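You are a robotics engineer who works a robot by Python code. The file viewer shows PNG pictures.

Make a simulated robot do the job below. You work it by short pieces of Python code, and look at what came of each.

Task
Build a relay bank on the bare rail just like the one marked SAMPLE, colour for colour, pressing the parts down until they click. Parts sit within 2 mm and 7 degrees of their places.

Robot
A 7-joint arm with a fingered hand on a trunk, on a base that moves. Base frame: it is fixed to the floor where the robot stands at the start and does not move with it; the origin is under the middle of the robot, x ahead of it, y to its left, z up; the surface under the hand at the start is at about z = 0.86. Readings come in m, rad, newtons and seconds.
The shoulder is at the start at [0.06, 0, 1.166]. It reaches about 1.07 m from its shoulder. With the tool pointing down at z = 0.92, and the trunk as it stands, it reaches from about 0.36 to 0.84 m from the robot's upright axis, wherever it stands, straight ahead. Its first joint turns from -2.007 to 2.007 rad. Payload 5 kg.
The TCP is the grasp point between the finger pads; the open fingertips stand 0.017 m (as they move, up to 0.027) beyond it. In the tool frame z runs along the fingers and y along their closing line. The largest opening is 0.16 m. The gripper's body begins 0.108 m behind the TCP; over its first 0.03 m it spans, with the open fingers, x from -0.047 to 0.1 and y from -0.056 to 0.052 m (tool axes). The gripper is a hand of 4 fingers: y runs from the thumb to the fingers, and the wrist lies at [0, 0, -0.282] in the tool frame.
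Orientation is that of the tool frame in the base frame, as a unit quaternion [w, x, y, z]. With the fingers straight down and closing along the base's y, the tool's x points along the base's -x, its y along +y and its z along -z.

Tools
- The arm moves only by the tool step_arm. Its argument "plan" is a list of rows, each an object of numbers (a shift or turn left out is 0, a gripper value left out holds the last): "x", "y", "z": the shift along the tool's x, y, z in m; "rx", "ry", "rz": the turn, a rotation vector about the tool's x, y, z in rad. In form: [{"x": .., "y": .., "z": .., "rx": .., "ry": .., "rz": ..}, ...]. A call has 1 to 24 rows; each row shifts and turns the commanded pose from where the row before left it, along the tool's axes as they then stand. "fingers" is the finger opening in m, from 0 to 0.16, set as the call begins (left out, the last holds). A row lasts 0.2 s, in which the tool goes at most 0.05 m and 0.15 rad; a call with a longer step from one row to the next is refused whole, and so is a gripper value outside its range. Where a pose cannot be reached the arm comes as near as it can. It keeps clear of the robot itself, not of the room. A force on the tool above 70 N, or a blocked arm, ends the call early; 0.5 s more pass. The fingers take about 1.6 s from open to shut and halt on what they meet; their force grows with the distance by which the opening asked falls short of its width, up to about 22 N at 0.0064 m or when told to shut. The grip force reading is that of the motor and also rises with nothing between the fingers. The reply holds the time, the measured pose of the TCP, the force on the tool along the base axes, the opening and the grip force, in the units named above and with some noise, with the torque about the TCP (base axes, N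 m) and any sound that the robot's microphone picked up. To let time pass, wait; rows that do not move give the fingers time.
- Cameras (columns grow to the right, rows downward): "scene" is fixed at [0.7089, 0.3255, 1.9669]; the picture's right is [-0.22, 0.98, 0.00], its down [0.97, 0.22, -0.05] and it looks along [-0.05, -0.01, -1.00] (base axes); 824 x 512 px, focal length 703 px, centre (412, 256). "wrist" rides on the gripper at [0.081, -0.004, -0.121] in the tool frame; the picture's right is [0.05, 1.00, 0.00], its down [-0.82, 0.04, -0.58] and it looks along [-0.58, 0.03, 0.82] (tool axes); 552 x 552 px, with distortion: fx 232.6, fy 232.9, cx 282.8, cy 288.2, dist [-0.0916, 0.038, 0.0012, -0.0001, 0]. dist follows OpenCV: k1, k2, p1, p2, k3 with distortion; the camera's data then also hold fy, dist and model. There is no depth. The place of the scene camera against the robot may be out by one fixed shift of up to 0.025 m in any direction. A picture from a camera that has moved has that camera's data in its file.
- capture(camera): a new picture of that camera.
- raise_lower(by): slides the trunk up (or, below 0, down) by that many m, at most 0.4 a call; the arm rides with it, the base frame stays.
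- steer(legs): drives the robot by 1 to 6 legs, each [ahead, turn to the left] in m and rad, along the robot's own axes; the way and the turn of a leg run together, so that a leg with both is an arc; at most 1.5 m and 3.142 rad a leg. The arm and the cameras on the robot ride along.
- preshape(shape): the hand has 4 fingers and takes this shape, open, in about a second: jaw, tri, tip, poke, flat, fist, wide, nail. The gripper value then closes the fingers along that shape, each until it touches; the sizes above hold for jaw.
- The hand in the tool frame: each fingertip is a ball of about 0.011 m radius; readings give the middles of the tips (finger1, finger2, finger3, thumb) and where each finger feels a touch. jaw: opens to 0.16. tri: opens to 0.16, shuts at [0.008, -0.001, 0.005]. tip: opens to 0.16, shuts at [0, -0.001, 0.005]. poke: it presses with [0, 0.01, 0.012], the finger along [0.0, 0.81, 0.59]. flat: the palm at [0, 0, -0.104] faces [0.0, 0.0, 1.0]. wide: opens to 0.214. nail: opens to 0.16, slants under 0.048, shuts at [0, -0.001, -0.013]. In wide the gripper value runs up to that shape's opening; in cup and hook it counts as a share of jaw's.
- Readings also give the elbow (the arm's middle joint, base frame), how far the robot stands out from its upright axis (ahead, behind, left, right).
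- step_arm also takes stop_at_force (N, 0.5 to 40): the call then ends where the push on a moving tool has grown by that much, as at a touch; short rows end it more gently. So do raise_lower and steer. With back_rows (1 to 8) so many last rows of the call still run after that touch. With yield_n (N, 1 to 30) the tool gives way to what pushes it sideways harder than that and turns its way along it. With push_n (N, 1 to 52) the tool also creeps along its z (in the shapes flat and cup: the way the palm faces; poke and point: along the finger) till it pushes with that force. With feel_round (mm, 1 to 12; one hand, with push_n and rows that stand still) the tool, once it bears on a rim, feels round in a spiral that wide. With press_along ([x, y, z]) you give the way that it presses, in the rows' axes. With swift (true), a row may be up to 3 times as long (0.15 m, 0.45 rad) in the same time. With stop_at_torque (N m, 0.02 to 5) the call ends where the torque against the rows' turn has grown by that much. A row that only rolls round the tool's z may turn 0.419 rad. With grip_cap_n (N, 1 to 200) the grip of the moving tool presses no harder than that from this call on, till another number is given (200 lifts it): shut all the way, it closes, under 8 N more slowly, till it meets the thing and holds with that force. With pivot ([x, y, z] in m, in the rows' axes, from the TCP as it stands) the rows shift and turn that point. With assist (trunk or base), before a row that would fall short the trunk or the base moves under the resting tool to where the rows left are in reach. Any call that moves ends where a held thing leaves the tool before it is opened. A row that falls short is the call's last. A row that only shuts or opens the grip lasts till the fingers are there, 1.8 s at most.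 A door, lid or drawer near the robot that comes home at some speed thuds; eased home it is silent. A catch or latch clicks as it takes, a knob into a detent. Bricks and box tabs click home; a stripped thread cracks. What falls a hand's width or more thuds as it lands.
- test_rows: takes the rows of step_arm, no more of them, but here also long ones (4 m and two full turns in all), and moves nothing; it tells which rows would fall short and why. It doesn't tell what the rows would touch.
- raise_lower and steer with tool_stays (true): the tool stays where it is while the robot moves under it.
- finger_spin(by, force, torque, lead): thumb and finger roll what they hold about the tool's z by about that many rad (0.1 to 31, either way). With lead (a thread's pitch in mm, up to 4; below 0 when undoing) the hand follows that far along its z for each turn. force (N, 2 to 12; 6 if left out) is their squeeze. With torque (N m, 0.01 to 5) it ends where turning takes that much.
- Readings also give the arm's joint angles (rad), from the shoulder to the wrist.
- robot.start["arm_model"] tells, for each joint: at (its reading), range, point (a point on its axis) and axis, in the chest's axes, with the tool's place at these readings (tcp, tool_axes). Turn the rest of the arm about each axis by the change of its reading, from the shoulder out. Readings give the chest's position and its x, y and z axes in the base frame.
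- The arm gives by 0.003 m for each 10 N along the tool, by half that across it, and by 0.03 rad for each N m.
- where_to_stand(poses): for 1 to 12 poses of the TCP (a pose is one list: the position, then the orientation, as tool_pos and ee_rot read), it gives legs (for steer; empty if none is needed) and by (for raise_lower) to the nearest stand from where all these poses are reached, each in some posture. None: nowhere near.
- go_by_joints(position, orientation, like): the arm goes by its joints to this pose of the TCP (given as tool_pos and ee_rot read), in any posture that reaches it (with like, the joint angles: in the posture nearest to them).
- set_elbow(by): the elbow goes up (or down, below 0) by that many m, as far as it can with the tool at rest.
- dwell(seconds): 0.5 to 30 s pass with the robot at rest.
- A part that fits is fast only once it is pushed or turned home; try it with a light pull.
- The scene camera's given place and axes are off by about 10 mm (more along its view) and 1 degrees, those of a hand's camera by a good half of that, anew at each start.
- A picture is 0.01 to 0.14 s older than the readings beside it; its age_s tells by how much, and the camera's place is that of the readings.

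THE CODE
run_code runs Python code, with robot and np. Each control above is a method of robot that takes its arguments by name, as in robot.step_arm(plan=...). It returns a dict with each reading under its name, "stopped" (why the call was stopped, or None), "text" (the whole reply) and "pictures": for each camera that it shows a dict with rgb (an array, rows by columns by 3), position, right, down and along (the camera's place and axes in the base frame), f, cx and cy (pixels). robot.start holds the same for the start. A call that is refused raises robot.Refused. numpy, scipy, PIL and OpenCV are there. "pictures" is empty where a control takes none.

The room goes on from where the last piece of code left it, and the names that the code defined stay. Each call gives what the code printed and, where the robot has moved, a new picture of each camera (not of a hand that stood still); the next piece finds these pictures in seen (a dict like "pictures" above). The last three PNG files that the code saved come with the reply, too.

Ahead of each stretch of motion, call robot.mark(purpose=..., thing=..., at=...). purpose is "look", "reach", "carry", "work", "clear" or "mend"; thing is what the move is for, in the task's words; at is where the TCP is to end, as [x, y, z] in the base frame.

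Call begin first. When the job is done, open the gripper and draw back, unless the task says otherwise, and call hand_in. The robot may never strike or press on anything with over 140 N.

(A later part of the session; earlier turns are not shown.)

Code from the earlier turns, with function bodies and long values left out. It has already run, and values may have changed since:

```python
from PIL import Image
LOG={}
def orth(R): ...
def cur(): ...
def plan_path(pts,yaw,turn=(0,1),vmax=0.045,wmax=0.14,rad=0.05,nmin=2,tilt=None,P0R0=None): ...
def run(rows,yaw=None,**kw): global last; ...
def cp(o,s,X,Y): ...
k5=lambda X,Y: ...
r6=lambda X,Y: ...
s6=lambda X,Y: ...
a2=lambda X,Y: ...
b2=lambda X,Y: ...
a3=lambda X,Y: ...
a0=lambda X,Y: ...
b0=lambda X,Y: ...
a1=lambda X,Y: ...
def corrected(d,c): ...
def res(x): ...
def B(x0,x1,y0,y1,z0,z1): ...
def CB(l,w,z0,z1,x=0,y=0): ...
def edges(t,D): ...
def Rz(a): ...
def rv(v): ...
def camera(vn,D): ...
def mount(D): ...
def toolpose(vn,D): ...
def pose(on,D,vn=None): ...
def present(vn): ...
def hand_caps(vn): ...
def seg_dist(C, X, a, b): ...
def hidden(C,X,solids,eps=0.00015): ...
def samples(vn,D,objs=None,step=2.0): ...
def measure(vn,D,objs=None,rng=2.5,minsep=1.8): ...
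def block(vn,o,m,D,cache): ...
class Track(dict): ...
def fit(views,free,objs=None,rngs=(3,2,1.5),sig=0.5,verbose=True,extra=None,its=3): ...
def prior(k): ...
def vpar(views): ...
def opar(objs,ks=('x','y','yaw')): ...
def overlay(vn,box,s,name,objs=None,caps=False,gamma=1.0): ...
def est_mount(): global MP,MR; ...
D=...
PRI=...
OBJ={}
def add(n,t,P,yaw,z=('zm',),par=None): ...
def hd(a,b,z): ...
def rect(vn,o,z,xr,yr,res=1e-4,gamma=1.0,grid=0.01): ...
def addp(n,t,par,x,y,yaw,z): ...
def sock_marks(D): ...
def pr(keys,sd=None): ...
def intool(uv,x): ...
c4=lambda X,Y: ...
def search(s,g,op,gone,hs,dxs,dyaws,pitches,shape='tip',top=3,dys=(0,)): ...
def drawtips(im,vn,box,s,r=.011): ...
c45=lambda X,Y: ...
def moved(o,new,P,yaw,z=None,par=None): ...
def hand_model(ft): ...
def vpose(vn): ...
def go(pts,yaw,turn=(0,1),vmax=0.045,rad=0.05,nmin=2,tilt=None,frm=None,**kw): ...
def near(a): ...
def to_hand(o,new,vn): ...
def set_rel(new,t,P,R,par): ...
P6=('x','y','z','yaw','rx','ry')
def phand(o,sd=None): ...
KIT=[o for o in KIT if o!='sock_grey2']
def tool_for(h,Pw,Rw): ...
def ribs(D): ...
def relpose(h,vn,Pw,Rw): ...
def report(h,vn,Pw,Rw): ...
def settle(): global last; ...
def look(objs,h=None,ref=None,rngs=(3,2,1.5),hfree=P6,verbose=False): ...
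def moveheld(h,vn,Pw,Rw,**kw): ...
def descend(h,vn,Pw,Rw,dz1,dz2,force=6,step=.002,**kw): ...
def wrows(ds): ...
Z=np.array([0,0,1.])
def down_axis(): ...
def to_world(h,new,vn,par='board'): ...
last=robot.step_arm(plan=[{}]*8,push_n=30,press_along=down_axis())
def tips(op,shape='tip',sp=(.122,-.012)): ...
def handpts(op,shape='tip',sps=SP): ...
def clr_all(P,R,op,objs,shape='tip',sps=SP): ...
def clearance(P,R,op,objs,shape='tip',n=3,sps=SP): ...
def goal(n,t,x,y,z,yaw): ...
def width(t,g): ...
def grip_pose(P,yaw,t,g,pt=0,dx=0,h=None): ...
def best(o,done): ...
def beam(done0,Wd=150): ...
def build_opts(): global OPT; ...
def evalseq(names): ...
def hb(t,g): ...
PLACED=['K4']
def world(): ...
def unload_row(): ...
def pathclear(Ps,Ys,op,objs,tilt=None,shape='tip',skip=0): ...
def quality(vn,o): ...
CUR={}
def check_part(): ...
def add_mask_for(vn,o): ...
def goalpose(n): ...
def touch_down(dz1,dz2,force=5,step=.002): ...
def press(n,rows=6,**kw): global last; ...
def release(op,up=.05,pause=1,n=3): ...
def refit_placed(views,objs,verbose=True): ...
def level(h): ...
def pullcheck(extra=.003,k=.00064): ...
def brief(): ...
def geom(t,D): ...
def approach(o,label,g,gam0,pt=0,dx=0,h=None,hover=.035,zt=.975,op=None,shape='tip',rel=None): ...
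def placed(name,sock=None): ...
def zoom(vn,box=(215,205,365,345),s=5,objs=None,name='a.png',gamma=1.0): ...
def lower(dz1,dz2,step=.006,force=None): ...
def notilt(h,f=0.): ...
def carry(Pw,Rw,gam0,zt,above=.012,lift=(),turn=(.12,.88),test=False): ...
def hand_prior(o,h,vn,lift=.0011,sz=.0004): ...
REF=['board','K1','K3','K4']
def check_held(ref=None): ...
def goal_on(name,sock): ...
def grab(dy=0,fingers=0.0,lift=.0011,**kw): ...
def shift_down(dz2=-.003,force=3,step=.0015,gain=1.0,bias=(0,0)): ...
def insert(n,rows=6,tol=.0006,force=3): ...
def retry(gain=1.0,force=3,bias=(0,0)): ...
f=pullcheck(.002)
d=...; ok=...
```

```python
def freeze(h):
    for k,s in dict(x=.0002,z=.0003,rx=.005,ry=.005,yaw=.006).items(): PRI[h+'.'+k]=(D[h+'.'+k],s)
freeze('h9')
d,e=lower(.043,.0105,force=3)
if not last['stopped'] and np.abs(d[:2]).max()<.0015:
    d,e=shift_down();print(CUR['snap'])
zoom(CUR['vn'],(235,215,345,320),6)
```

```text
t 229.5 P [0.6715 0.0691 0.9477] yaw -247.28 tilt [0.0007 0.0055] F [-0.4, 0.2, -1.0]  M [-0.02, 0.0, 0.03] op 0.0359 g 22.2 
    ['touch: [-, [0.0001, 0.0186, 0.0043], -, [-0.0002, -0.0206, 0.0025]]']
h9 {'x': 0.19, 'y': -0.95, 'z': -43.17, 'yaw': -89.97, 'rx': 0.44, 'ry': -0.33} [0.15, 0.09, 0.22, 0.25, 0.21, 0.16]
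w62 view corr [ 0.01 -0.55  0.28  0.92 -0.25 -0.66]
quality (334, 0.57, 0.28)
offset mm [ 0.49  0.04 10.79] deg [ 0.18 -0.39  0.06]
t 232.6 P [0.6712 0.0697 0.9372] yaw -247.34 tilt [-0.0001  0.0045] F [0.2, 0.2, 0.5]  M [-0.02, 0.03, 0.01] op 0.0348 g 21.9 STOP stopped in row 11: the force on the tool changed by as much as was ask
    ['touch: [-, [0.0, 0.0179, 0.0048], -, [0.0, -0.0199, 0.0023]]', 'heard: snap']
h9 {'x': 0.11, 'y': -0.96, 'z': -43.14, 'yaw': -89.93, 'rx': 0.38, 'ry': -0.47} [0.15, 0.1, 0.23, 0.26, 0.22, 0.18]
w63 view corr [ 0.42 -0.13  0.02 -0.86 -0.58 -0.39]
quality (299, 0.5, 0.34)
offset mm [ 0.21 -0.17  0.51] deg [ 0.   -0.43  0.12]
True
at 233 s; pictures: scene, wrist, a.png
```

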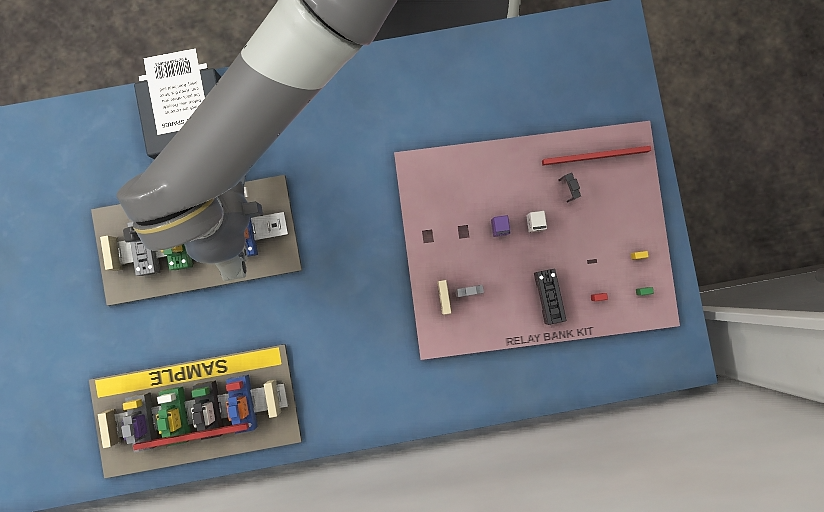

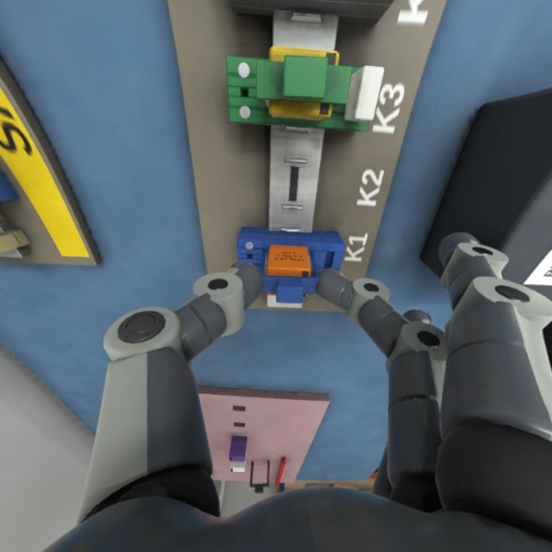

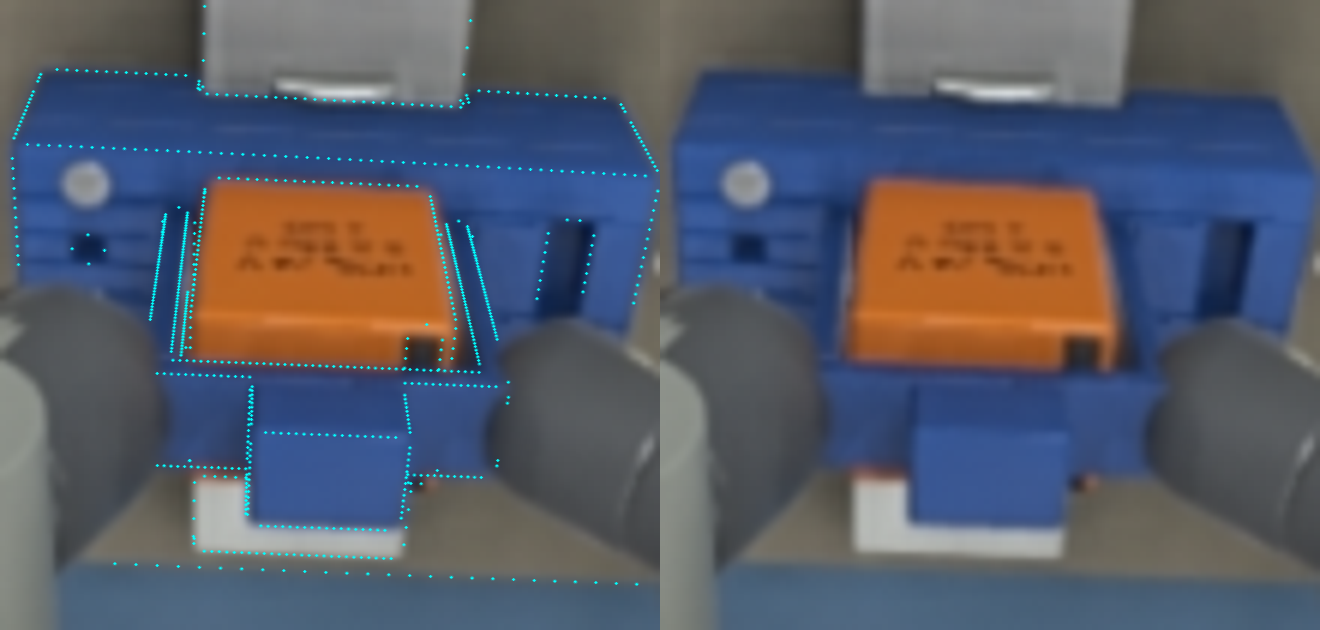

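```python
def approach(o,label,g,gam0,pt=0,dx=0,h=None,hover=.035,zt=.975,op=None,shape='tip',rel=None,dyaw=0):
    t=OBJ[o]['t'];g=g+dyaw;P,_=pose(o,D);Pg,Rg=grip_pose(P,D[o+'.yaw'],t,g,pt,dx,h or hb(t,g-dyaw))
    gam=D[o+'.yaw']+np.radians(g);gam+=2*np.pi*np.round((np.radians(gam0)-gam)/(2*np.pi));op=op or width(t,g-dyaw)+.010
    pre=[];P0,R0,y0=cur()
    if rel is not None:
        robot.mark(purpose='clear',thing=CUR['label'],at=[round(float(x),4) for x in P0+Z*.035])
        run(wrows([Z*.001,Z*.001,Z*.005,Z*.012,Z*.016]),fingers=rel);brief()
        assert not last['stopped'] and 'touch' not in last['text']
        P0,R0,y0=cur()
    CUR.update(o=o,label=label,g=g,pt=pt,dx=dx,h=h or hb(t,g-dyaw),gam=gam,op=op,t=t,shape=shape)
    pts=([[P0[0],P0[1],zt]] if zt-P0[2]>.004 else [])+[[Pg[0],Pg[1],max(zt,Pg[2]+hover+.005)],Pg+Z*hover]
    rows,Ps,Ys=plan_path(pts,gam,turn=(.08,.92),tilt=[0,np.radians(pt),0])
    pc=pathclear(Ps,Ys,op,KIT+PLACED+['box'],shape=shape,skip=1);print('rows',len(rows),'path clearance',pc,'grip clearance',clearance(Pg,Rg,op,[k for k in KIT if k!=o],shape,n=2))
    assert pc[0][0]>4
    robot.mark(purpose='reach',thing=label,at=[round(float(x),4) for x in Pg])
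    run(rows,gam,fingers=op);brief();settle()
    return check_part()
press(8,4);placed('C1')
f=pullcheck(.002)
if f<-1.5:
    ok=approach('rel_purple','purple relay',90,-250,zt=.995,rel=.047)
    print(ok)
    if ok and grab(fingers=0.012,lift=.0016):
        level(CUR['h_']);carry(*goal_on('rel','K4'),-67,1.005,above=.0125,lift=(.004,.008))
        zoom(CUR['vn'],(235,215,345,320),6)
```

```text
t 233.5 P [0.6717 0.0703 0.9364] yaw -247.30 tilt [0.0006 0.0069] F [0.5, -0.3, 9.2] [-0.07, 0.97, 5.96] M [-0.01, 0.09, -0.01] op 0.0349 g 22.1 
    ['touch: [-, [0.0002, 0.0181, 0.0051], -, [-0.0001, -0.0204, 0.0032]]']
C1 {'x': 1.85, 'y': 74.77, 'z': 21.96, 'yaw': 0.1, 'rx': 0.0, 'ry': 0.0} 
t 234.7 P [0.6717 0.068  0.9406] yaw -247.29 tilt [0.001  0.0058] F [-0.3, -0.2, 0.1] [-0.01, 0.45, -1.59] M [-0.02, 0.01, 0.02] op 0.0347 g 22.0 
    ['touch: [-, [-0.0007, 0.0191, 0.006], -, [-0.0002, -0.0186, 0.0028]]', 'heard: pop']
t 236.1 P [0.6716 0.0696 0.9768] yaw -247.31 tilt [0.0012 0.0063] F [0.4, 0.3, 0.2]  M [-0.03, 0.02, 0.01] op 0.0465 g 0.1 
rows 12 path clearance ((20.9, 'rel_purple', 'f2'), 11) grip clearance [(35.2, 'rel_white', 'th'), (40.4, 'bar', 'f3')]
t 239.0 P [0.5821 0.4489 0.942 ] yaw -250.61 tilt [-0.006   0.0014] F [0.0, -0.2, 0.5]  M [0.0, 0.01, 0.0] op 0.037 g 0.1 
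w64 view corr [-0.42  0.66 -0.97 -1.4   2.02 -0.45]
rel_purple moved [ 0.15 -0.07  0.  ] 0.76 quality (104, 0.84, 0.26) tips [[0.0291, 0.1232, -0.0144], [-0.0001, 0.0279, 0.006], [-0.03, 0.1252, -0.0157], [0.0003, -0.0316, 0.0036]]
True
t 241.5 P [0.5818 0.448  0.9066] yaw -249.59 tilt [ 0.0035 -0.0002] F [-0.7, 0.4, -0.1]  M [0.02, -0.01, 0.03] op 0.037 g 0.0 
t 242.6 P [0.5816 0.4481 0.9066] yaw -249.59 tilt [ 0.0036 -0.0002] F [0.7, -0.3, 0.7] [0.17, 0.29, -0.26] M [0.0, -0.04, 0.01] op 0.0252 g 21.1 
    ['touch: [-, [-0.0001, 0.0139, 0.0053], -, [0.0003, -0.014, 0.0026]]']
w65 view corr [ 0.4   0.22  0.83 -0.36  2.    1.3 ]
h10 {'x': 1.23, 'y': -0.32, 'z': -30.05, 'yaw': -89.92, 'rx': 0.01, 'ry': 0.16} 
h10 {'x': 0.25, 'y': 0.01, 'z': -30.4, 'yaw': -90.61, 'rx': -0.2, 'ry': -1.25} [0.2, 0.17, 0.33, 0.48, 0.45, 0.32]
quality (139, 0.64, 0.33)
rows 29 path clearance ((26.2, 'K4', 'f2'), 28)
t 249.8 P [ 0.7279 -0.0685  0.9394] yaw -66.78 tilt [0.0022 0.0034] F [-0.1, 0.1, -0.9]  M [-0.03, -0.03, 0.03] op 0.0251 g 21.8 
    ['touch: [-, [-0.0002, 0.014, 0.0043], -, [0.0005, -0.0135, 0.0035]]']
h10 {'x': 0.01, 'y': 0.46, 'z': -30.41, 'yaw': -89.69, 'rx': -0.75, 'ry': -0.52} [0.23, 0.21, 0.3, 0.52, 0.55, 0.41]
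w66 view corr [-1.43  0.3   0.37 -0.43 -0.33 -0.4 ]
quality (126, 0.63, 0.27)
offset mm [ 1.81 -1.12 10.07] deg [-0.79 -0.63  0.71]
at 250 s; pictures: scene, wrist, a.png
```

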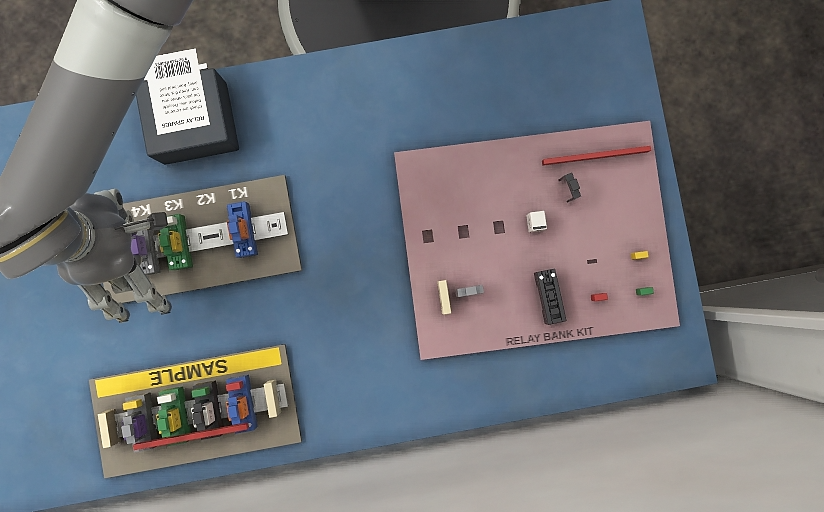

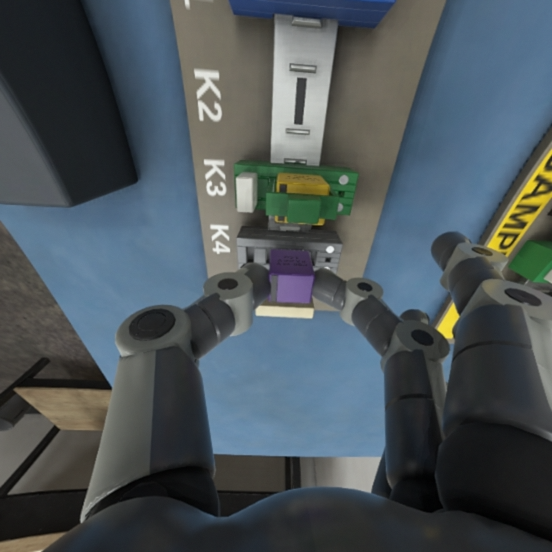

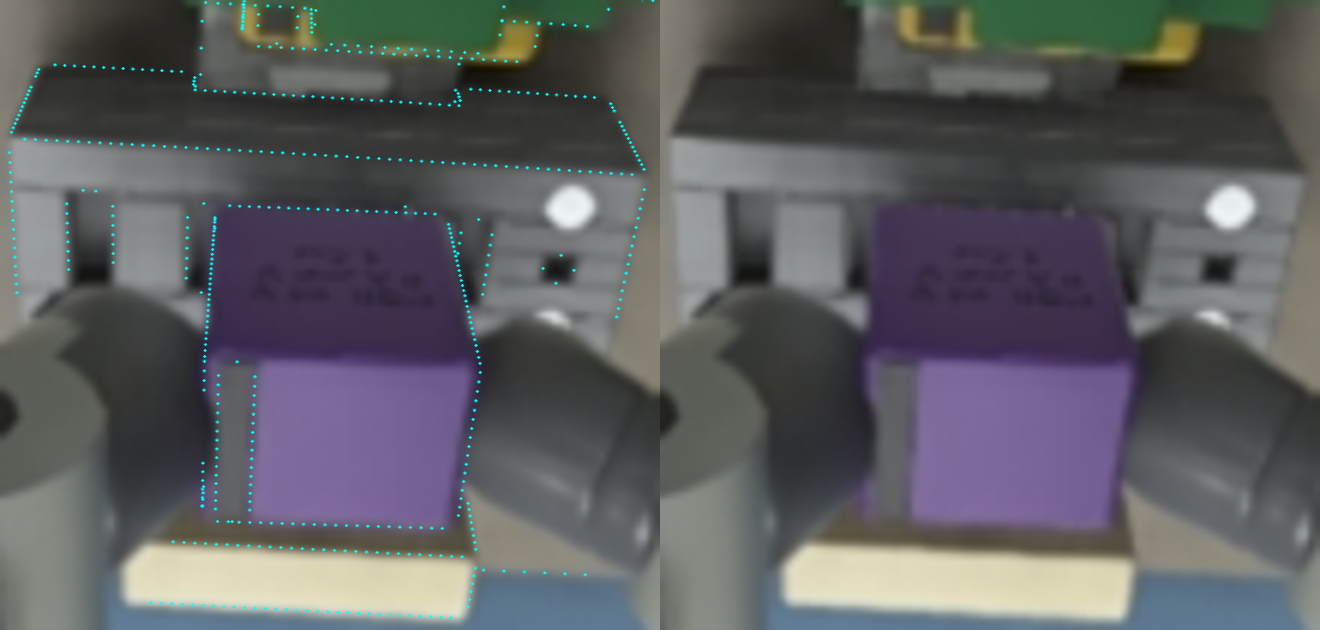

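```python
def centre(z,gain=.85):
    c=CUR;d,e=relpose(c['h_'],c['vn'],c['Pw'],c['Rw']);m=-c['Rw']@[d[0],d[1],0]*gain+Z*(z-d[2]);rows=wrows([m*.6,m*.4,m*0,m*0])
    if abs(e[2])>.008:
        t=cur()[1].T@(-Z*e[2]);rows[0].update(rx=float(t[0]),ry=float(t[1]),rz=float(t[2]))
    run(rows,stop_at_force=3);brief();return check_held()
d,e=centre(.0085)
d,e=shift_down()
if d[2]<.006 and np.abs(d[:2]).max()<.0008:
    ok=press(16,6);PRI['h10.z']=(PRI['h10.z'][0]+.0007,.001);check_held();print(ok)
```

```text
t 251.3 P [ 0.7306 -0.0694  0.9382] yaw -67.34 tilt [0.0014 0.0043] F [0.3, 0.3, -0.8] [-0.11, -0.15, -0.19] M [0.01, 0.0, 0.01] op 0.0251 g 22.0 
    ['touch: [-, [0.0, 0.0142, 0.0052], -, [0.0003, -0.014, 0.0036]]']
h10 {'x': -0.06, 'y': 0.25, 'z': -30.41, 'yaw': -89.88, 'rx': -1.01, 'ry': -1.01} [0.24, 0.25, 0.32, 0.48, 0.55, 0.48]
w67 view corr [-1.81  0.15  1.07 -1.74  0.03 -1.32]
quality (131, 0.63, 0.29)
offset mm [0.46 0.37 8.68] deg [-1.14 -1.16  0.  ]
t 253.1 P [ 0.7313 -0.0686  0.9355] yaw -67.33 tilt [0.0016 0.0038] F [-0.2, -0.1, 0.7]  M [0.03, -0.03, 0.02] op 0.0251 g 21.8 STOP stopped in row 6: the force on the tool changed by as much as was aske
    ['touch: [-, [0.0003, 0.0143, 0.0044], -, [0.0001, -0.0143, 0.0031]]']
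h10 {'x': -0.1, 'y': 0.37, 'z': -30.4, 'yaw': -89.83, 'rx': -1.0, 'ry': -0.69} [0.23, 0.2, 0.32, 0.5, 0.55, 0.38]
w68 view corr [-0.44  0.34  1.27 -1.44  0.77  0.31]
quality (127, 0.75, 0.24)
offset mm [-0.59  0.24  5.68] deg [-1.1  -0.89  0.1 ]
t 254.4 P [ 0.7319 -0.0688  0.9291] yaw -67.31 tilt [ 0.0005 -0.0017] F [-2.6, 0.6, 13.0] [-1.25, -0.03, 9.1] M [0.01, -0.02, 0.02] op 0.0256 g 22.0 
    ['touch: [-, [0.0006, 0.0145, 0.0055], -, [-0.0004, -0.013, 0.0027]]', 'heard: snap']
h10 {'x': 0.93, 'y': 0.39, 'z': -30.2, 'yaw': -90.21, 'rx': 0.64, 'ry': -0.98} [0.45, 0.22, 0.45, 0.47, 0.81, 0.42]
w69 view corr [-1.5   0.74  0.93 -1.35  0.07 -0.77]
quality (118, 0.79, 0.21)
offset mm [-0.34  1.14 -0.37] deg [ 0.76 -0.93 -0.29]
True
at 254 s; pictures: scene, wrist
```

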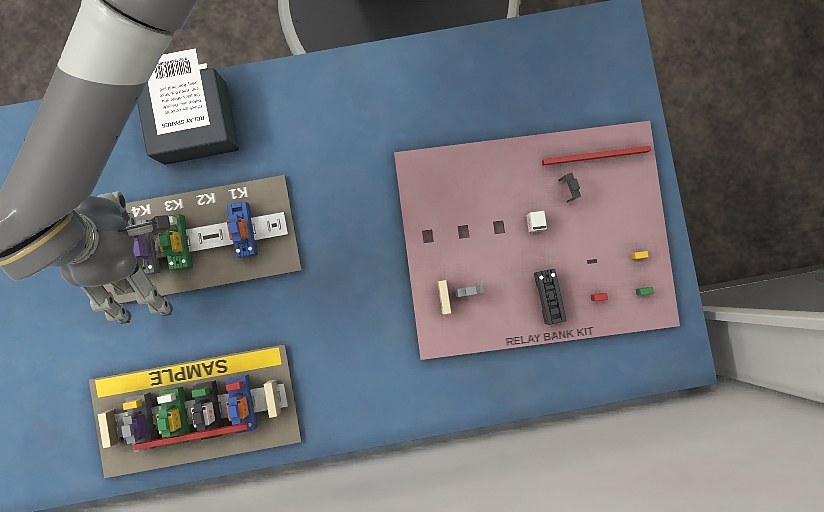

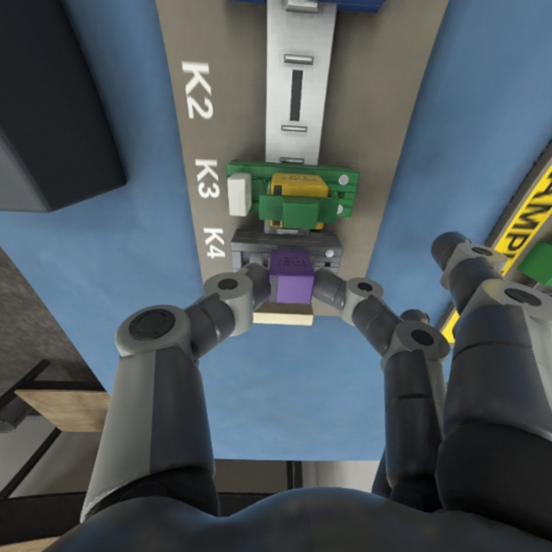

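```python
def pull(n=3.0):
    F=np.array(last['contact_force']);F0=max(0,F[2]);z0=cur()[0][2];d=F*np.array([.00025,.00025,.00035])
    run(wrows([d*.5,d*.5]+[Z*.0008]*(int(F0*.45)+7)),stop_at_force=float(F0+n));brief();dz=cur()[0][2]-z0
    ok=bool(last['stopped']) and 'pop' not in last['text'];print('held' if ok else 'NOT HELD','rose %.1f'%(dz*1e3));return ok
placed('R4')
if pull(4):
    P0=cur()[0];robot.mark(purpose='clear',thing='purple relay',at=[round(float(x),4) for x in P0+Z*.035])
    run(wrows([Z*.001,Z*.001,Z*.005,Z*.012,Z*.016]),fingers=.040);brief()
    Pg,Rg=grip_pose(pose('C1',D)[0],D['board.yaw'],'clip',-90);gam=near(D['board.yaw']-np.pi/2)
    robot.mark(purpose='mend',thing='blue clip',at=[round(float(x),4) for x in Pg]);P0=cur()[0]
    rows,Ps,Ys=plan_path([[P0[0],P0[1],.985],[Pg[0],Pg[1],.985],Pg+Z*.028],gam,rad=.03);pc=pathclear(Ps,Ys,.048,PLACED+['box']);print(pc);assert pc[0][0]>4
    run(rows,gam,fingers=.048);brief();settle()
    vn=look(PLACED+['board'],ref=REF);PRI['C1.z']=(.023,.004)
    sd=fit([vn],opar(['C1'],P6),objs=['C1'],rngs=(4,2.5,1.5),verbose=False);phand('C1',sd);print(quality(vn,'C1'));zoom(vn,(235,205,345,310),6)
```

```text
R4 {'x': 2.38, 'y': -75.49, 'z': 27.96, 'yaw': 179.81, 'rx': 0.0, 'ry': 0.0} 
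t 257.4 P [ 0.7312 -0.0683  0.9327] yaw -67.25 tilt [0.0021 0.0037] F [1.7, 0.9, -9.8]  M [0.02, -0.01, -0.03] op 0.0248 g 21.5 
    ['touch: [-, [0.001, 0.0134, 0.0047], -, [-0.0005, -0.0142, 0.0041]]']
NOT HELD rose 3.6
at 257 s; pictures: scene, wrist
```

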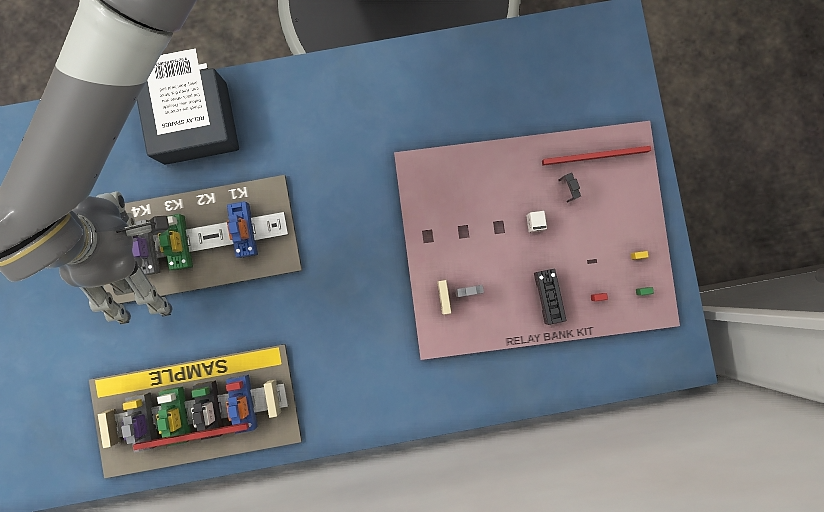

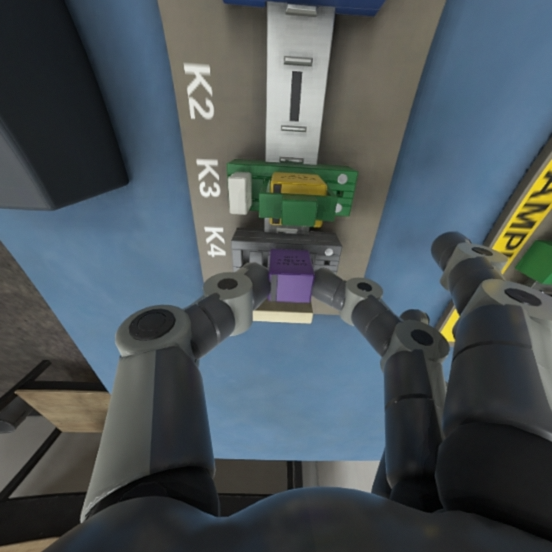

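```python
PRI['h10.z']=(-.031,.0015);d,e=check_held()
vn=CUR['vn'];z0=D['K4.z'];sv={k:D['K4.'+k] for k in P6};PRI['K4.z']=(.0016,.002)
sd=fit([vn],opar(['K4'],('z',)),objs=['K4'],rngs=(2,1.5),verbose=False);phand('K4');D.update({'K4.'+k:v for k,v in sv.items()});PRI['K4.z']=(.0016,.0003)
print(toolpose(vn,D)[0],toolpose('w69',D)[0])
a=np.array(Image.fromarray(LOG['w69']['rgb']).crop((230,215,350,325)).resize((720,660),Image.BICUBIC));b=np.array(Image.fromarray(LOG[vn]['rgb']).crop((230,215,350,325)).resize((720,660),Image.BICUBIC));Image.fromarray(np.hstack([a,b])).save('a.png')
```

```text
h10 {'x': 1.46, 'y': 0.69, 'z': -32.54, 'yaw': -90.08, 'rx': -0.04, 'ry': -0.11} [0.54, 0.34, 0.61, 0.59, 0.86, 0.6]
w70 view corr [-0.94  0.35  1.42 -0.99  0.73 -0.66]
quality (69, 0.59, 0.2)
offset mm [-0.85  1.58  0.1 ] deg [-0.16 -0.25 -0.16]
K4 {'x': 0.07, 'y': -75.19, 'z': 1.11, 'yaw': 0.1, 'rx': 0.05, 'ry': -0.13} 
[ 0.7297 -0.0688  0.9318] [ 0.7294 -0.0689  0.929 ]
at 257 s; pictures: a.png
```

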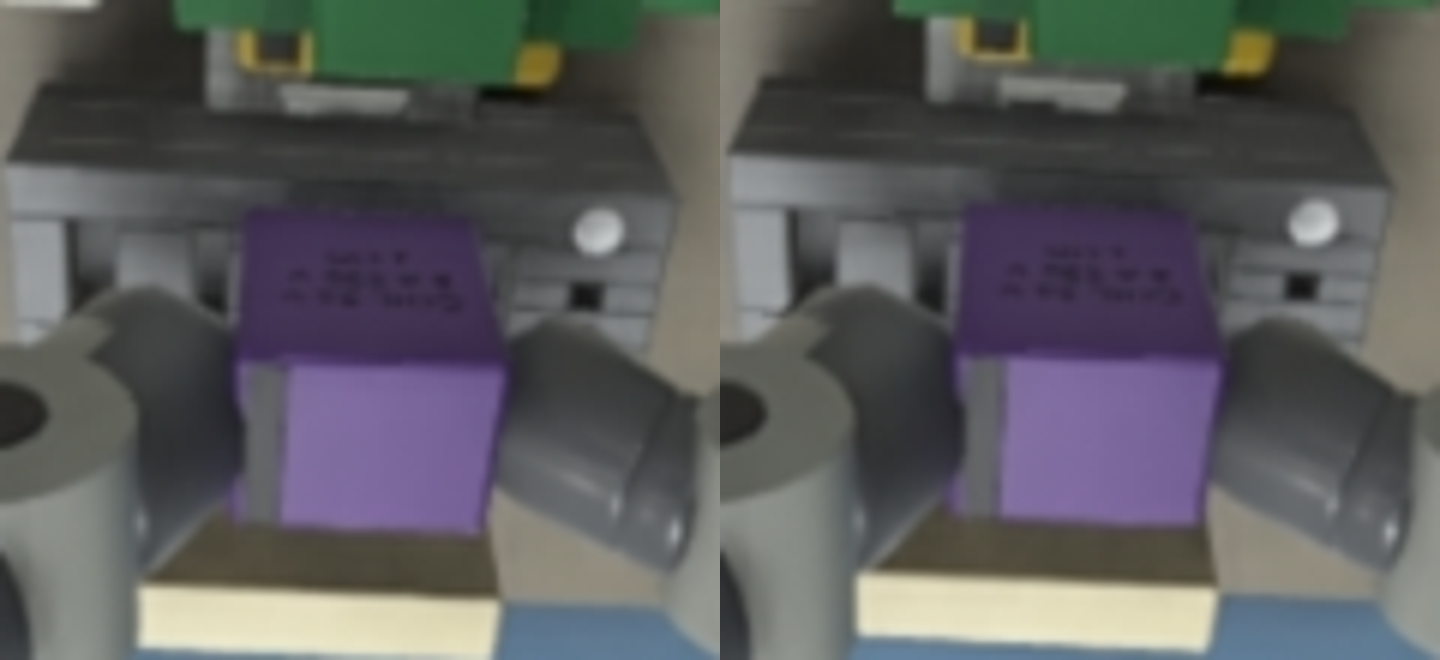

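```python
P0=cur()[0];robot.mark(purpose='clear',thing='purple relay',at=[round(float(x),4) for x in P0+Z*.035])
run(wrows([-Z*.002,Z*.001,Z*.004,Z*.012,Z*.016]),fingers=.040);brief()
Pg,Rg=grip_pose(pose('C1',D)[0],D['board.yaw'],'clip',-90);gam=near(D['board.yaw']-np.pi/2)
robot.mark(purpose='mend',thing='blue clip',at=[round(float(x),4) for x in Pg]);P0=cur()[0]
rows,Ps,Ys=plan_path([[P0[0],P0[1],.985],[Pg[0],Pg[1],.985],Pg+Z*.028],gam,rad=.03);pc=pathclear(Ps,Ys,.048,PLACED+['box']);print(pc);assert pc[0][0]>4
run(rows,gam,fingers=.048);brief();settle()
vn=look(PLACED+['board'],ref=REF);PRI['C1.z']=(.023,.004)
sd=fit([vn],opar(['C1'],P6),objs=['C1'],rngs=(4,2.5,1.5),verbose=False);phand('C1',sd);print(quality(vn,'C1'));zoom(vn,(235,205,345,310),6)
```

```text
t 258.9 P [ 0.7316 -0.0679  0.9678] yaw -67.25 tilt [0.0011 0.0012] F [0.1, 0.5, -0.1]  M [-0.01, 0.01, -0.02] op 0.0392 g 0.1 
((16.9, 'C1', 'f2'), 5)
t 260.6 P [0.6707 0.069  0.9659] yaw -67.26 tilt [0.0013 0.0017] F [-0.3, 0.9, 0.1]  M [0.0, -0.04, -0.01] op 0.0479 g 0.0 
w71 view corr [-0.72  1.74  0.85 -0.72  0.15  0.54]
C1 {'x': 1.37, 'y': 75.82, 'z': 22.79, 'yaw': -0.05, 'rx': 1.23, 'ry': 0.55} [0.21, 0.48, 0.6, 0.52, 0.68, 0.34]
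(172, 0.77, 0.22)
at 261 s; pictures: scene, wrist, a.png
```

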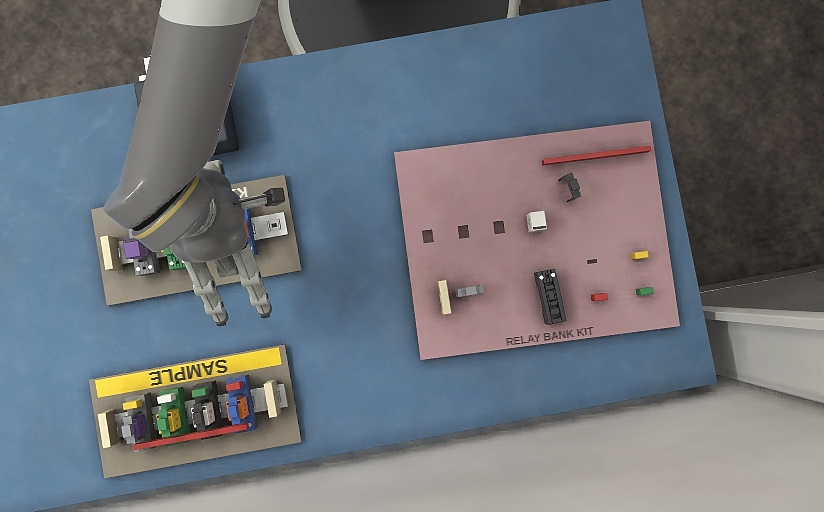

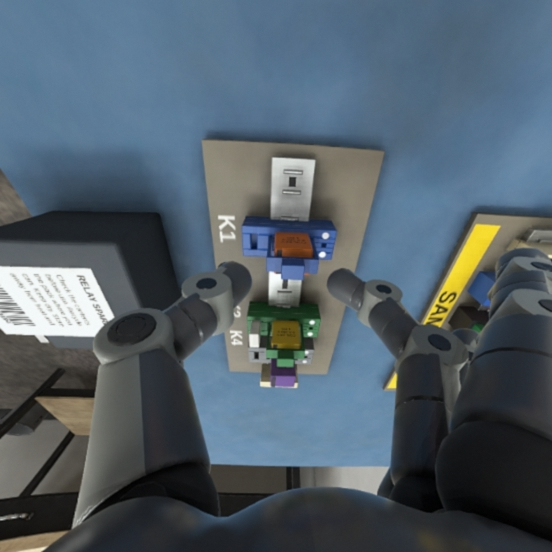

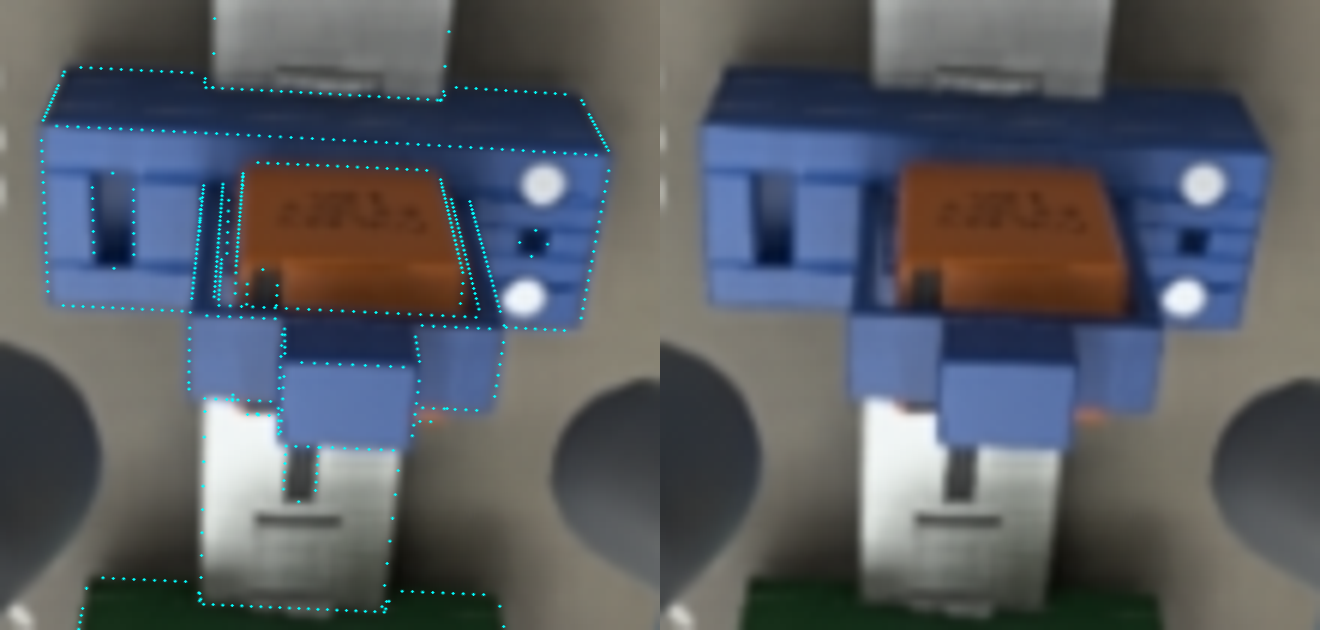

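```python
Pw,Rw=goal_on('clip','K1');Pb,Rb=pose('board',D);q=Rb.T@(Pw-Pb);D.update({'C1.x':q[0],'C1.y':q[1],'C1.z':q[2],'C1.rx':0.,'C1.ry':0.,'C1.yaw':0.})
Pg,Rg=grip_pose(Pw,D['board.yaw'],'clip',-90);P0=vpose(vn)[0];Pg=Pg+Rg[:,1]*.0005
go([[Pg[0],Pg[1],Pg[2]+(P0[2]-Pg[2])*.6],Pg],gam,frm=vn,vmax=.011,rad=.006,stop_at_force=4)
if not last['stopped']:
    run([{}],fingers=.022);brief();PLACED.remove('C1')
    vn=look(PLACED+['board'],ref=REF);hand_prior('C1','h11',vn,.0008,.0007);LOG[vn]['objs'].append('h11');phand('h11')
    CUR.update(h_='h11',vn=vn,Pw=Pw,Rw=Rw,label='blue clip',t='clip',g=-90)
    run(wrows([Z*.001]*2+[Z*.002]*4+[Z*0]*2),stop_at_force=8);brief()
    d,e=check_held()
```

```text
t 262.8 P [0.6736 0.0696 0.9385] yaw -67.26 tilt [0.0024 0.0032] F [0.2, 1.3, 0.2]  M [0.03, -0.01, -0.01] op 0.0479 g 0.0 
t 263.9 P [0.6733 0.0697 0.9383] yaw -67.26 tilt [0.0031 0.0037] F [0.1, -1.1, 0.4] [-0.07, -0.15, 0.32] M [0.01, 0.03, 0.0] op 0.0336 g 21.7 
    ['touch: [-, [-0.0002, 0.0184, 0.0059], -, [-0.0004, -0.0195, 0.0035]]']
w72 view corr [-0.37  0.69  0.84 -0.35  1.33 -0.55]
h11 {'x': -0.48, 'y': -0.37, 'z': -43.71, 'yaw': 89.99, 'rx': -0.19, 'ry': -0.15} 
t 265.6 P [0.6738 0.0698 0.9478] yaw -67.27 tilt [0.0027 0.0034] F [-0.7, 0.2, -0.7] [-0.37, -0.04, -0.09] M [0.0, 0.04, 0.01] op 0.0336 g 22.0 
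    ['touch: [-, [0.0004, 0.0188, 0.0058], -, [0.0001, -0.0183, 0.0039]]']
h11 {'x': -0.28, 'y': -0.28, 'z': -42.6, 'yaw': 90.16, 'rx': 0.04, 'ry': -0.09} [0.22, 0.1, 0.3, 0.29, 0.3, 0.15]
w73 view corr [-0.6   0.16  1.51  0.66  0.15  0.67]
quality (355, 0.68, 0.3)
offset mm [ 0.78 -0.39 11.38] deg [0.21 0.01 0.21]
at 266 s; pictures: scene, wrist
```

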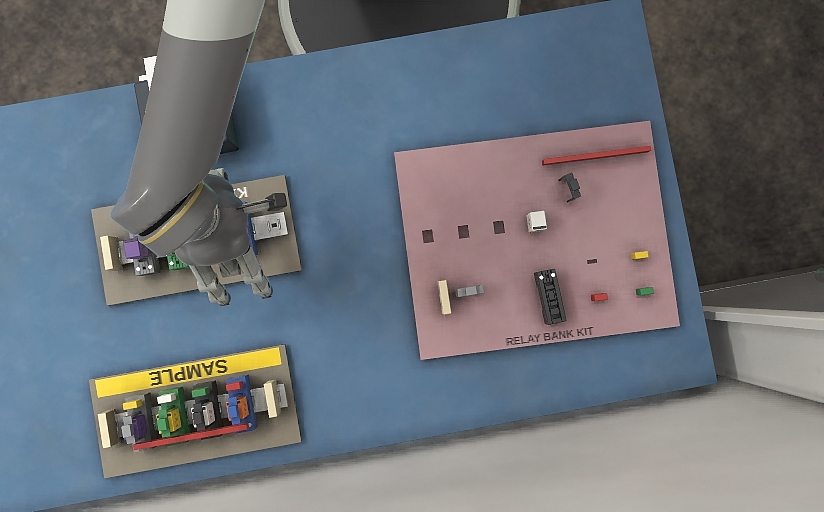

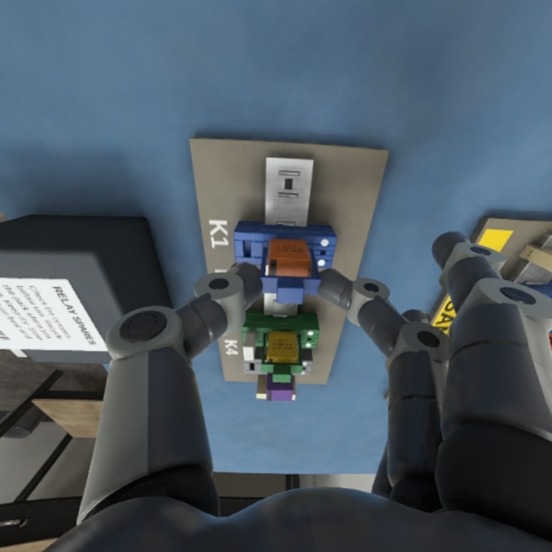

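```python
freeze('h11')
d,e=shift_down(gain=.8);print(CUR['snap'])
def pull(n=3.5,k=.00053):
    """unload, then pull with about n newtons"""
    F=np.array(last['contact_force']);F[2]=max(0,F[2]);d=F*np.array([.00025,.00025,k])+Z*(n*k)
    run(wrows([d*.5,d*.5,d*0,d*0]));brief();f=last['mean force'][2];pop='pop' in last['text']
    if not pop and f>-n*.6:
        run(wrows([Z*(n+f)*k,Z*0,Z*0]));brief();f=last['mean force'][2];pop='pop' in last['text']
    ok=(not pop) and f<-1.8;print('held' if ok else 'NOT HELD',f);return ok
if CUR['snap'] or d[2]<.003:
    press(8,4);ok=pull(3.5)
```

```text
t 268.6 P [0.6736 0.0703 0.9361] yaw -67.23 tilt [0.0006 0.0041] F [0.0, 0.3, 1.5]  M [0.06, -0.03, -0.01] op 0.0336 g 21.7 STOP stopped in row 12: the force on the tool changed by as much as was ask
    ['touch: [-, [-0.0002, 0.0185, 0.006], -, [0.0001, -0.0192, 0.0035]]', 'heard: snap']
h11 {'x': -0.35, 'y': -0.11, 'z': -42.57, 'yaw': 90.2, 'rx': 0.08, 'ry': -0.21} [0.14, 0.09, 0.21, 0.23, 0.2, 0.14]
w74 view corr [-1.45  1.09  1.   -1.32  0.    0.07]
quality (303, 0.8, 0.21)
offset mm [ 0.24 -0.14 -0.47] deg [ 0.27 -0.14  0.23]
True
t 269.6 P [0.6733 0.0697 0.9357] yaw -67.30 tilt [-0.002  -0.0003] F [-0.3, -1.3, 8.4] [0.57, -1.65, 5.78] M [-0.03, 0.02, 0.03] op 0.0335 g 21.9 
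    ['touch: [-, [0.0, 0.019, 0.0054], -, [0.0001, -0.0187, 0.0038]]']
t 270.5 P [0.6734 0.0702 0.9359] yaw -67.26 tilt [0.0005 0.0023] F [-0.3, -0.4, -3.6] [1.46, -0.71, -3.75] M [0.0, -0.09, 0.03] op 0.0333 g 22.1 
    ['touch: [-, [0.0005, 0.0191, 0.006], -, [-0.0001, -0.0194, 0.0046]]']
held -3.75
at 271 s; pictures: scene, wrist
```

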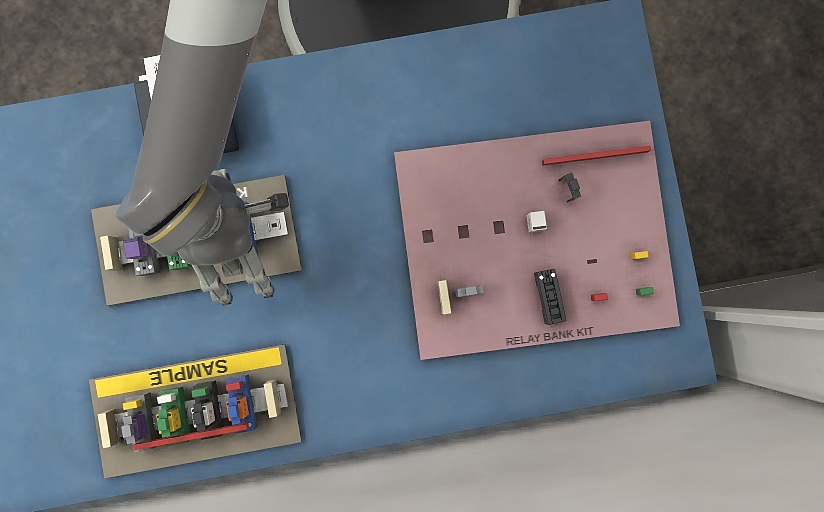

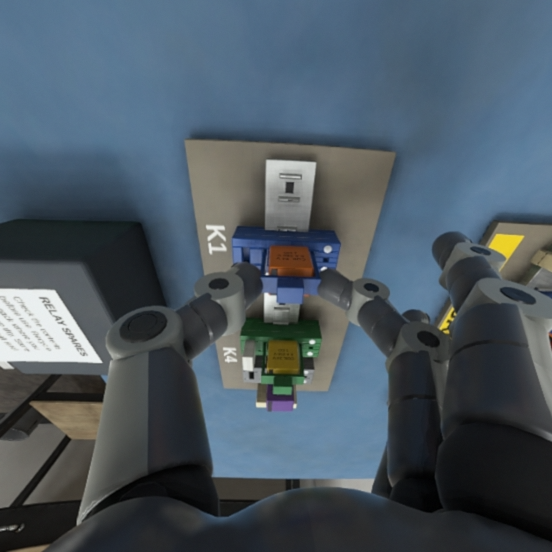

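```python
def letgo(op,k=.00053):
    P0=cur()[0];robot.mark(purpose='clear',thing=CUR['label'],at=[round(float(x),4) for x in P0+Z*.035]);f=min(0,last.get('mean force',last['contact_force'])[2])
    run(wrows([Z*min(f*k,-.001),Z*.001,Z*.004,Z*.013,Z*.018]),fingers=op);brief()
    assert not last['stopped'] and 'touch' not in last['text'] and 'pop' not in last['text']
placed('C1');letgo(.047)
P,_=pose('sock_black',D)
for dx in(-.003,-.0015,0,.0015,.003): print(dx,clearance(*grip_pose(P,D['sock_black.yaw'],'sock',-90,0,dx),.09,[k for k in KIT if k!='sock_black'],n=2))
Pg,Rg=goalpose('sock_black');print(clearance(*grip_pose(Pg,D['board.yaw'],'sock',-90),.092,PLACED+['box']))
ok=approach('sock_black','black socket',-90,-246,zt=.995,hover=.04);print(ok);zoom(CUR['vn'],(205,195,375,320),4.5,gamma=.7)
```

```text
C1 {'x': 1.88, 'y': 74.8, 'z': 21.96, 'yaw': 0.22, 'rx': 0.0, 'ry': 0.0} 
t 272.0 P [0.6732 0.0695 0.9706] yaw -67.25 tilt [-0.0015  0.0015] F [-0.6, -0.2, 0.4]  M [0.0, 0.05, 0.03] op 0.0466 g 0.1 
-0.003 [(6.7, 'rel_white', 'f3'), (18.2, 'clip_black', 'f3')]
-0.0015 [(5.3, 'rel_white', 'f3'), (19.5, 'clip_black', 'f3')]
0 [(3.8, 'rel_white', 'f3'), (20.9, 'clip_black', 'f3')]
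0.0015 [(2.3, 'rel_white', 'f3'), (22.3, 'clip_black', 'f3')]
0.003 [(0.8, 'rel_white', 'f3'), (23.7, 'clip_black', 'f3')]
[(28.1, 'K1', 'th'), (28.6, 'K3', 'th'), (30.5, 'T3', 'th')]
rows 26 path clearance ((19.3, 'rel_white', 'f3'), 25) grip clearance [(3.8, 'rel_white', 'f3'), (20.9, 'clip_black', 'f3')]
t 278.1 P [0.6672 0.5435 0.9391] yaw -245.83 tilt [-0.0041  0.002 ] F [-0.3, -0.2, -0.9]  M [-0.02, 0.03, 0.0] op 0.0898 g 0.1 
w75 view corr [-0.52  0.35  0.35 -0.81  1.03 -2.43]
sock_black moved [0.06 0.03 0.  ] 0.17 quality (250, 0.79, 0.18) tips [[0.0293, 0.1228, -0.0131], [0.0006, 0.0547, 0.0063], [-0.0305, 0.1249, -0.0148], [0.0004, -0.0567, 0.0033]]
True
at 279 s; pictures: scene, wrist, a.png
```

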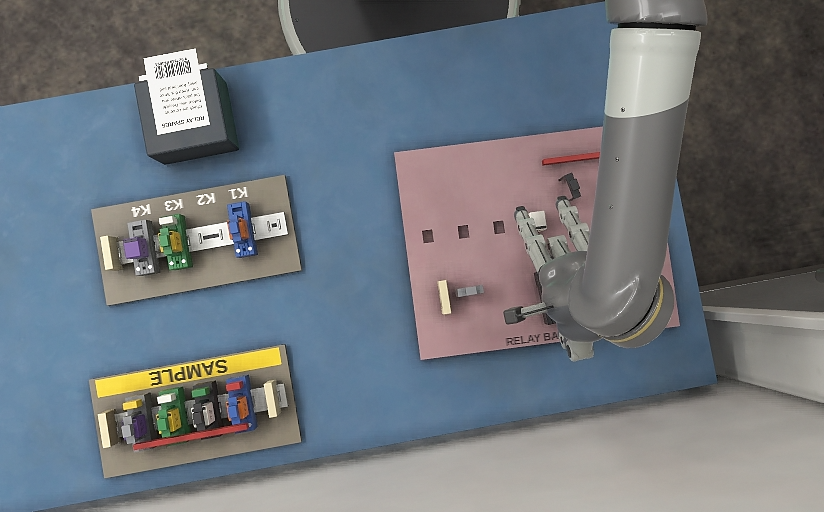

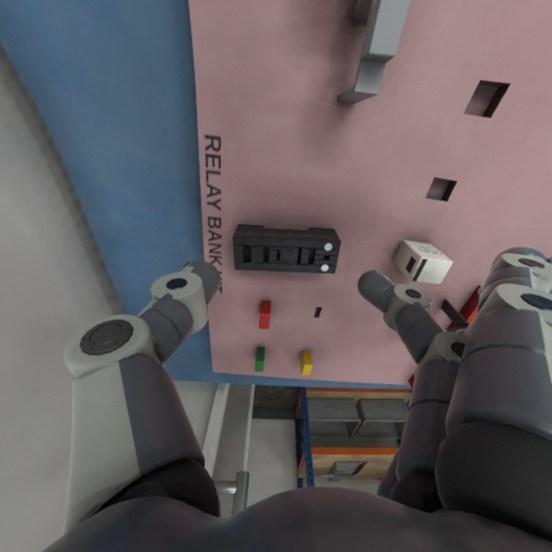

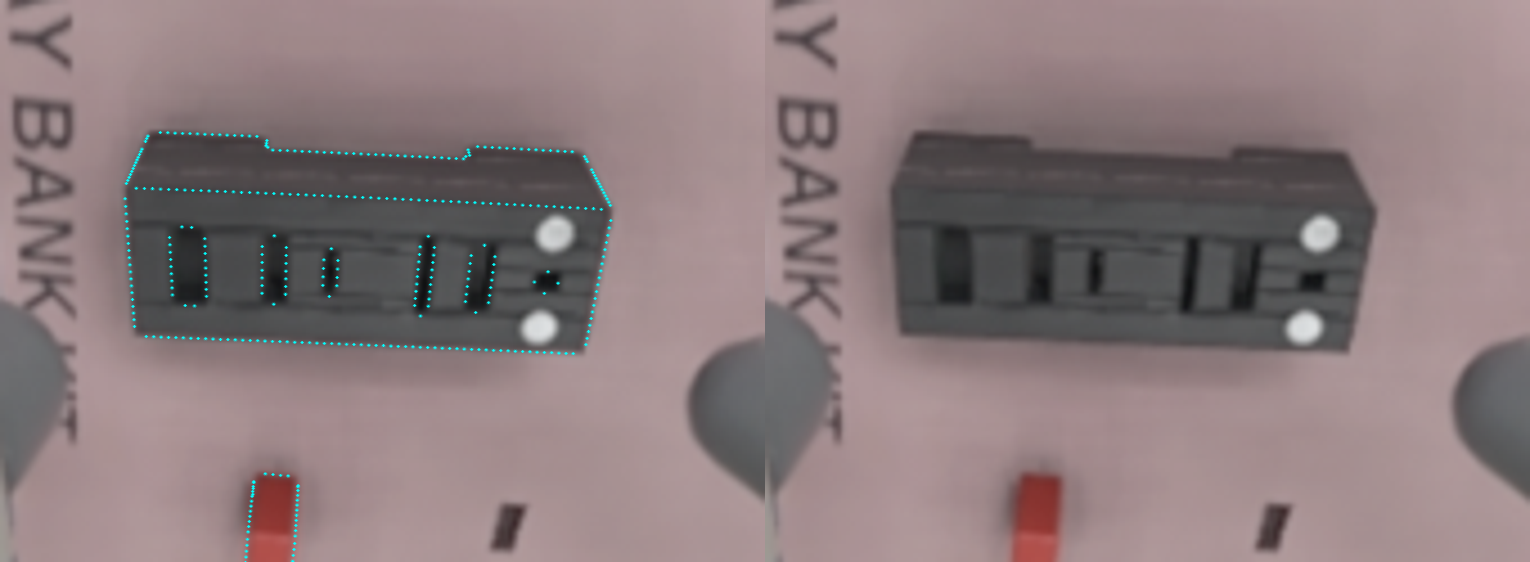

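```python
CUR['dx']=-.001
if grab(fingers=0.066,lift=.0008):
    level(CUR['h_']);d,e=carry(*goalpose('sock_black'),-67,1.005,above=.0125,turn=(.12,.84))
    zoom(CUR['vn'],(205,205,375,330),4.5,gamma=.7)
```

```text
t 280.7 P [0.6685 0.5455 0.8982] yaw -245.42 tilt [0.0033 0.0024] F [-1.0, -0.3, -0.7]  M [0.0, -0.02, -0.03] op 0.0898 g 0.2 
t 281.8 P [0.6685 0.5458 0.8981] yaw -245.36 tilt [0.0038 0.0028] F [-0.6, 0.1, -0.1] [0.1, 0.01, 0.1] M [0.06, -0.01, -0.01] op 0.073 g 22.4 
    ['touch: [-, [-0.0001, 0.0396, 0.0058], -, [-0.0001, -0.0405, 0.0045]]']
w76 view corr [-0.5   0.64  1.37  2.01  0.07 -0.05]
h11 {'x': -1.27, 'y': 0.6, 'z': -23.06, 'yaw': 89.81, 'rx': -0.35, 'ry': -0.26} 
h11 {'x': -1.55, 'y': 0.27, 'z': -22.68, 'yaw': 89.42, 'rx': -0.44, 'ry': 0.02} [0.1, 0.08, 0.13, 0.15, 0.32, 0.22]
quality (313, 0.81, 0.18)
rows 29 path clearance ((6.8, 'rel_white', 'f3'), 0)
t 288.6 P [0.6878 0.0196 0.9056] yaw -66.97 tilt [0.0063 0.0091] F [-0.1, 0.3, -0.4]  M [0.01, 0.0, -0.02] op 0.0887 g 22.0 
    ['touch: [-, [-0.0003, 0.0399, 0.0064], -, [-0.0007, -0.0394, 0.0044]]']
h11 {'x': -1.57, 'y': 0.17, 'z': -22.77, 'yaw': 89.88, 'rx': 0.42, 'ry': -0.05} [0.12, 0.1, 0.15, 0.19, 0.19, 0.28]
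w77 view corr [-0.2  -0.33  0.27 -2.24 -0.66  0.14]
quality (303, 0.65, 0.37)
offset mm [-3.97  1.61 10.69] deg [0.74 0.24 0.19]
at 289 s; pictures: scene, wrist, a.png
```

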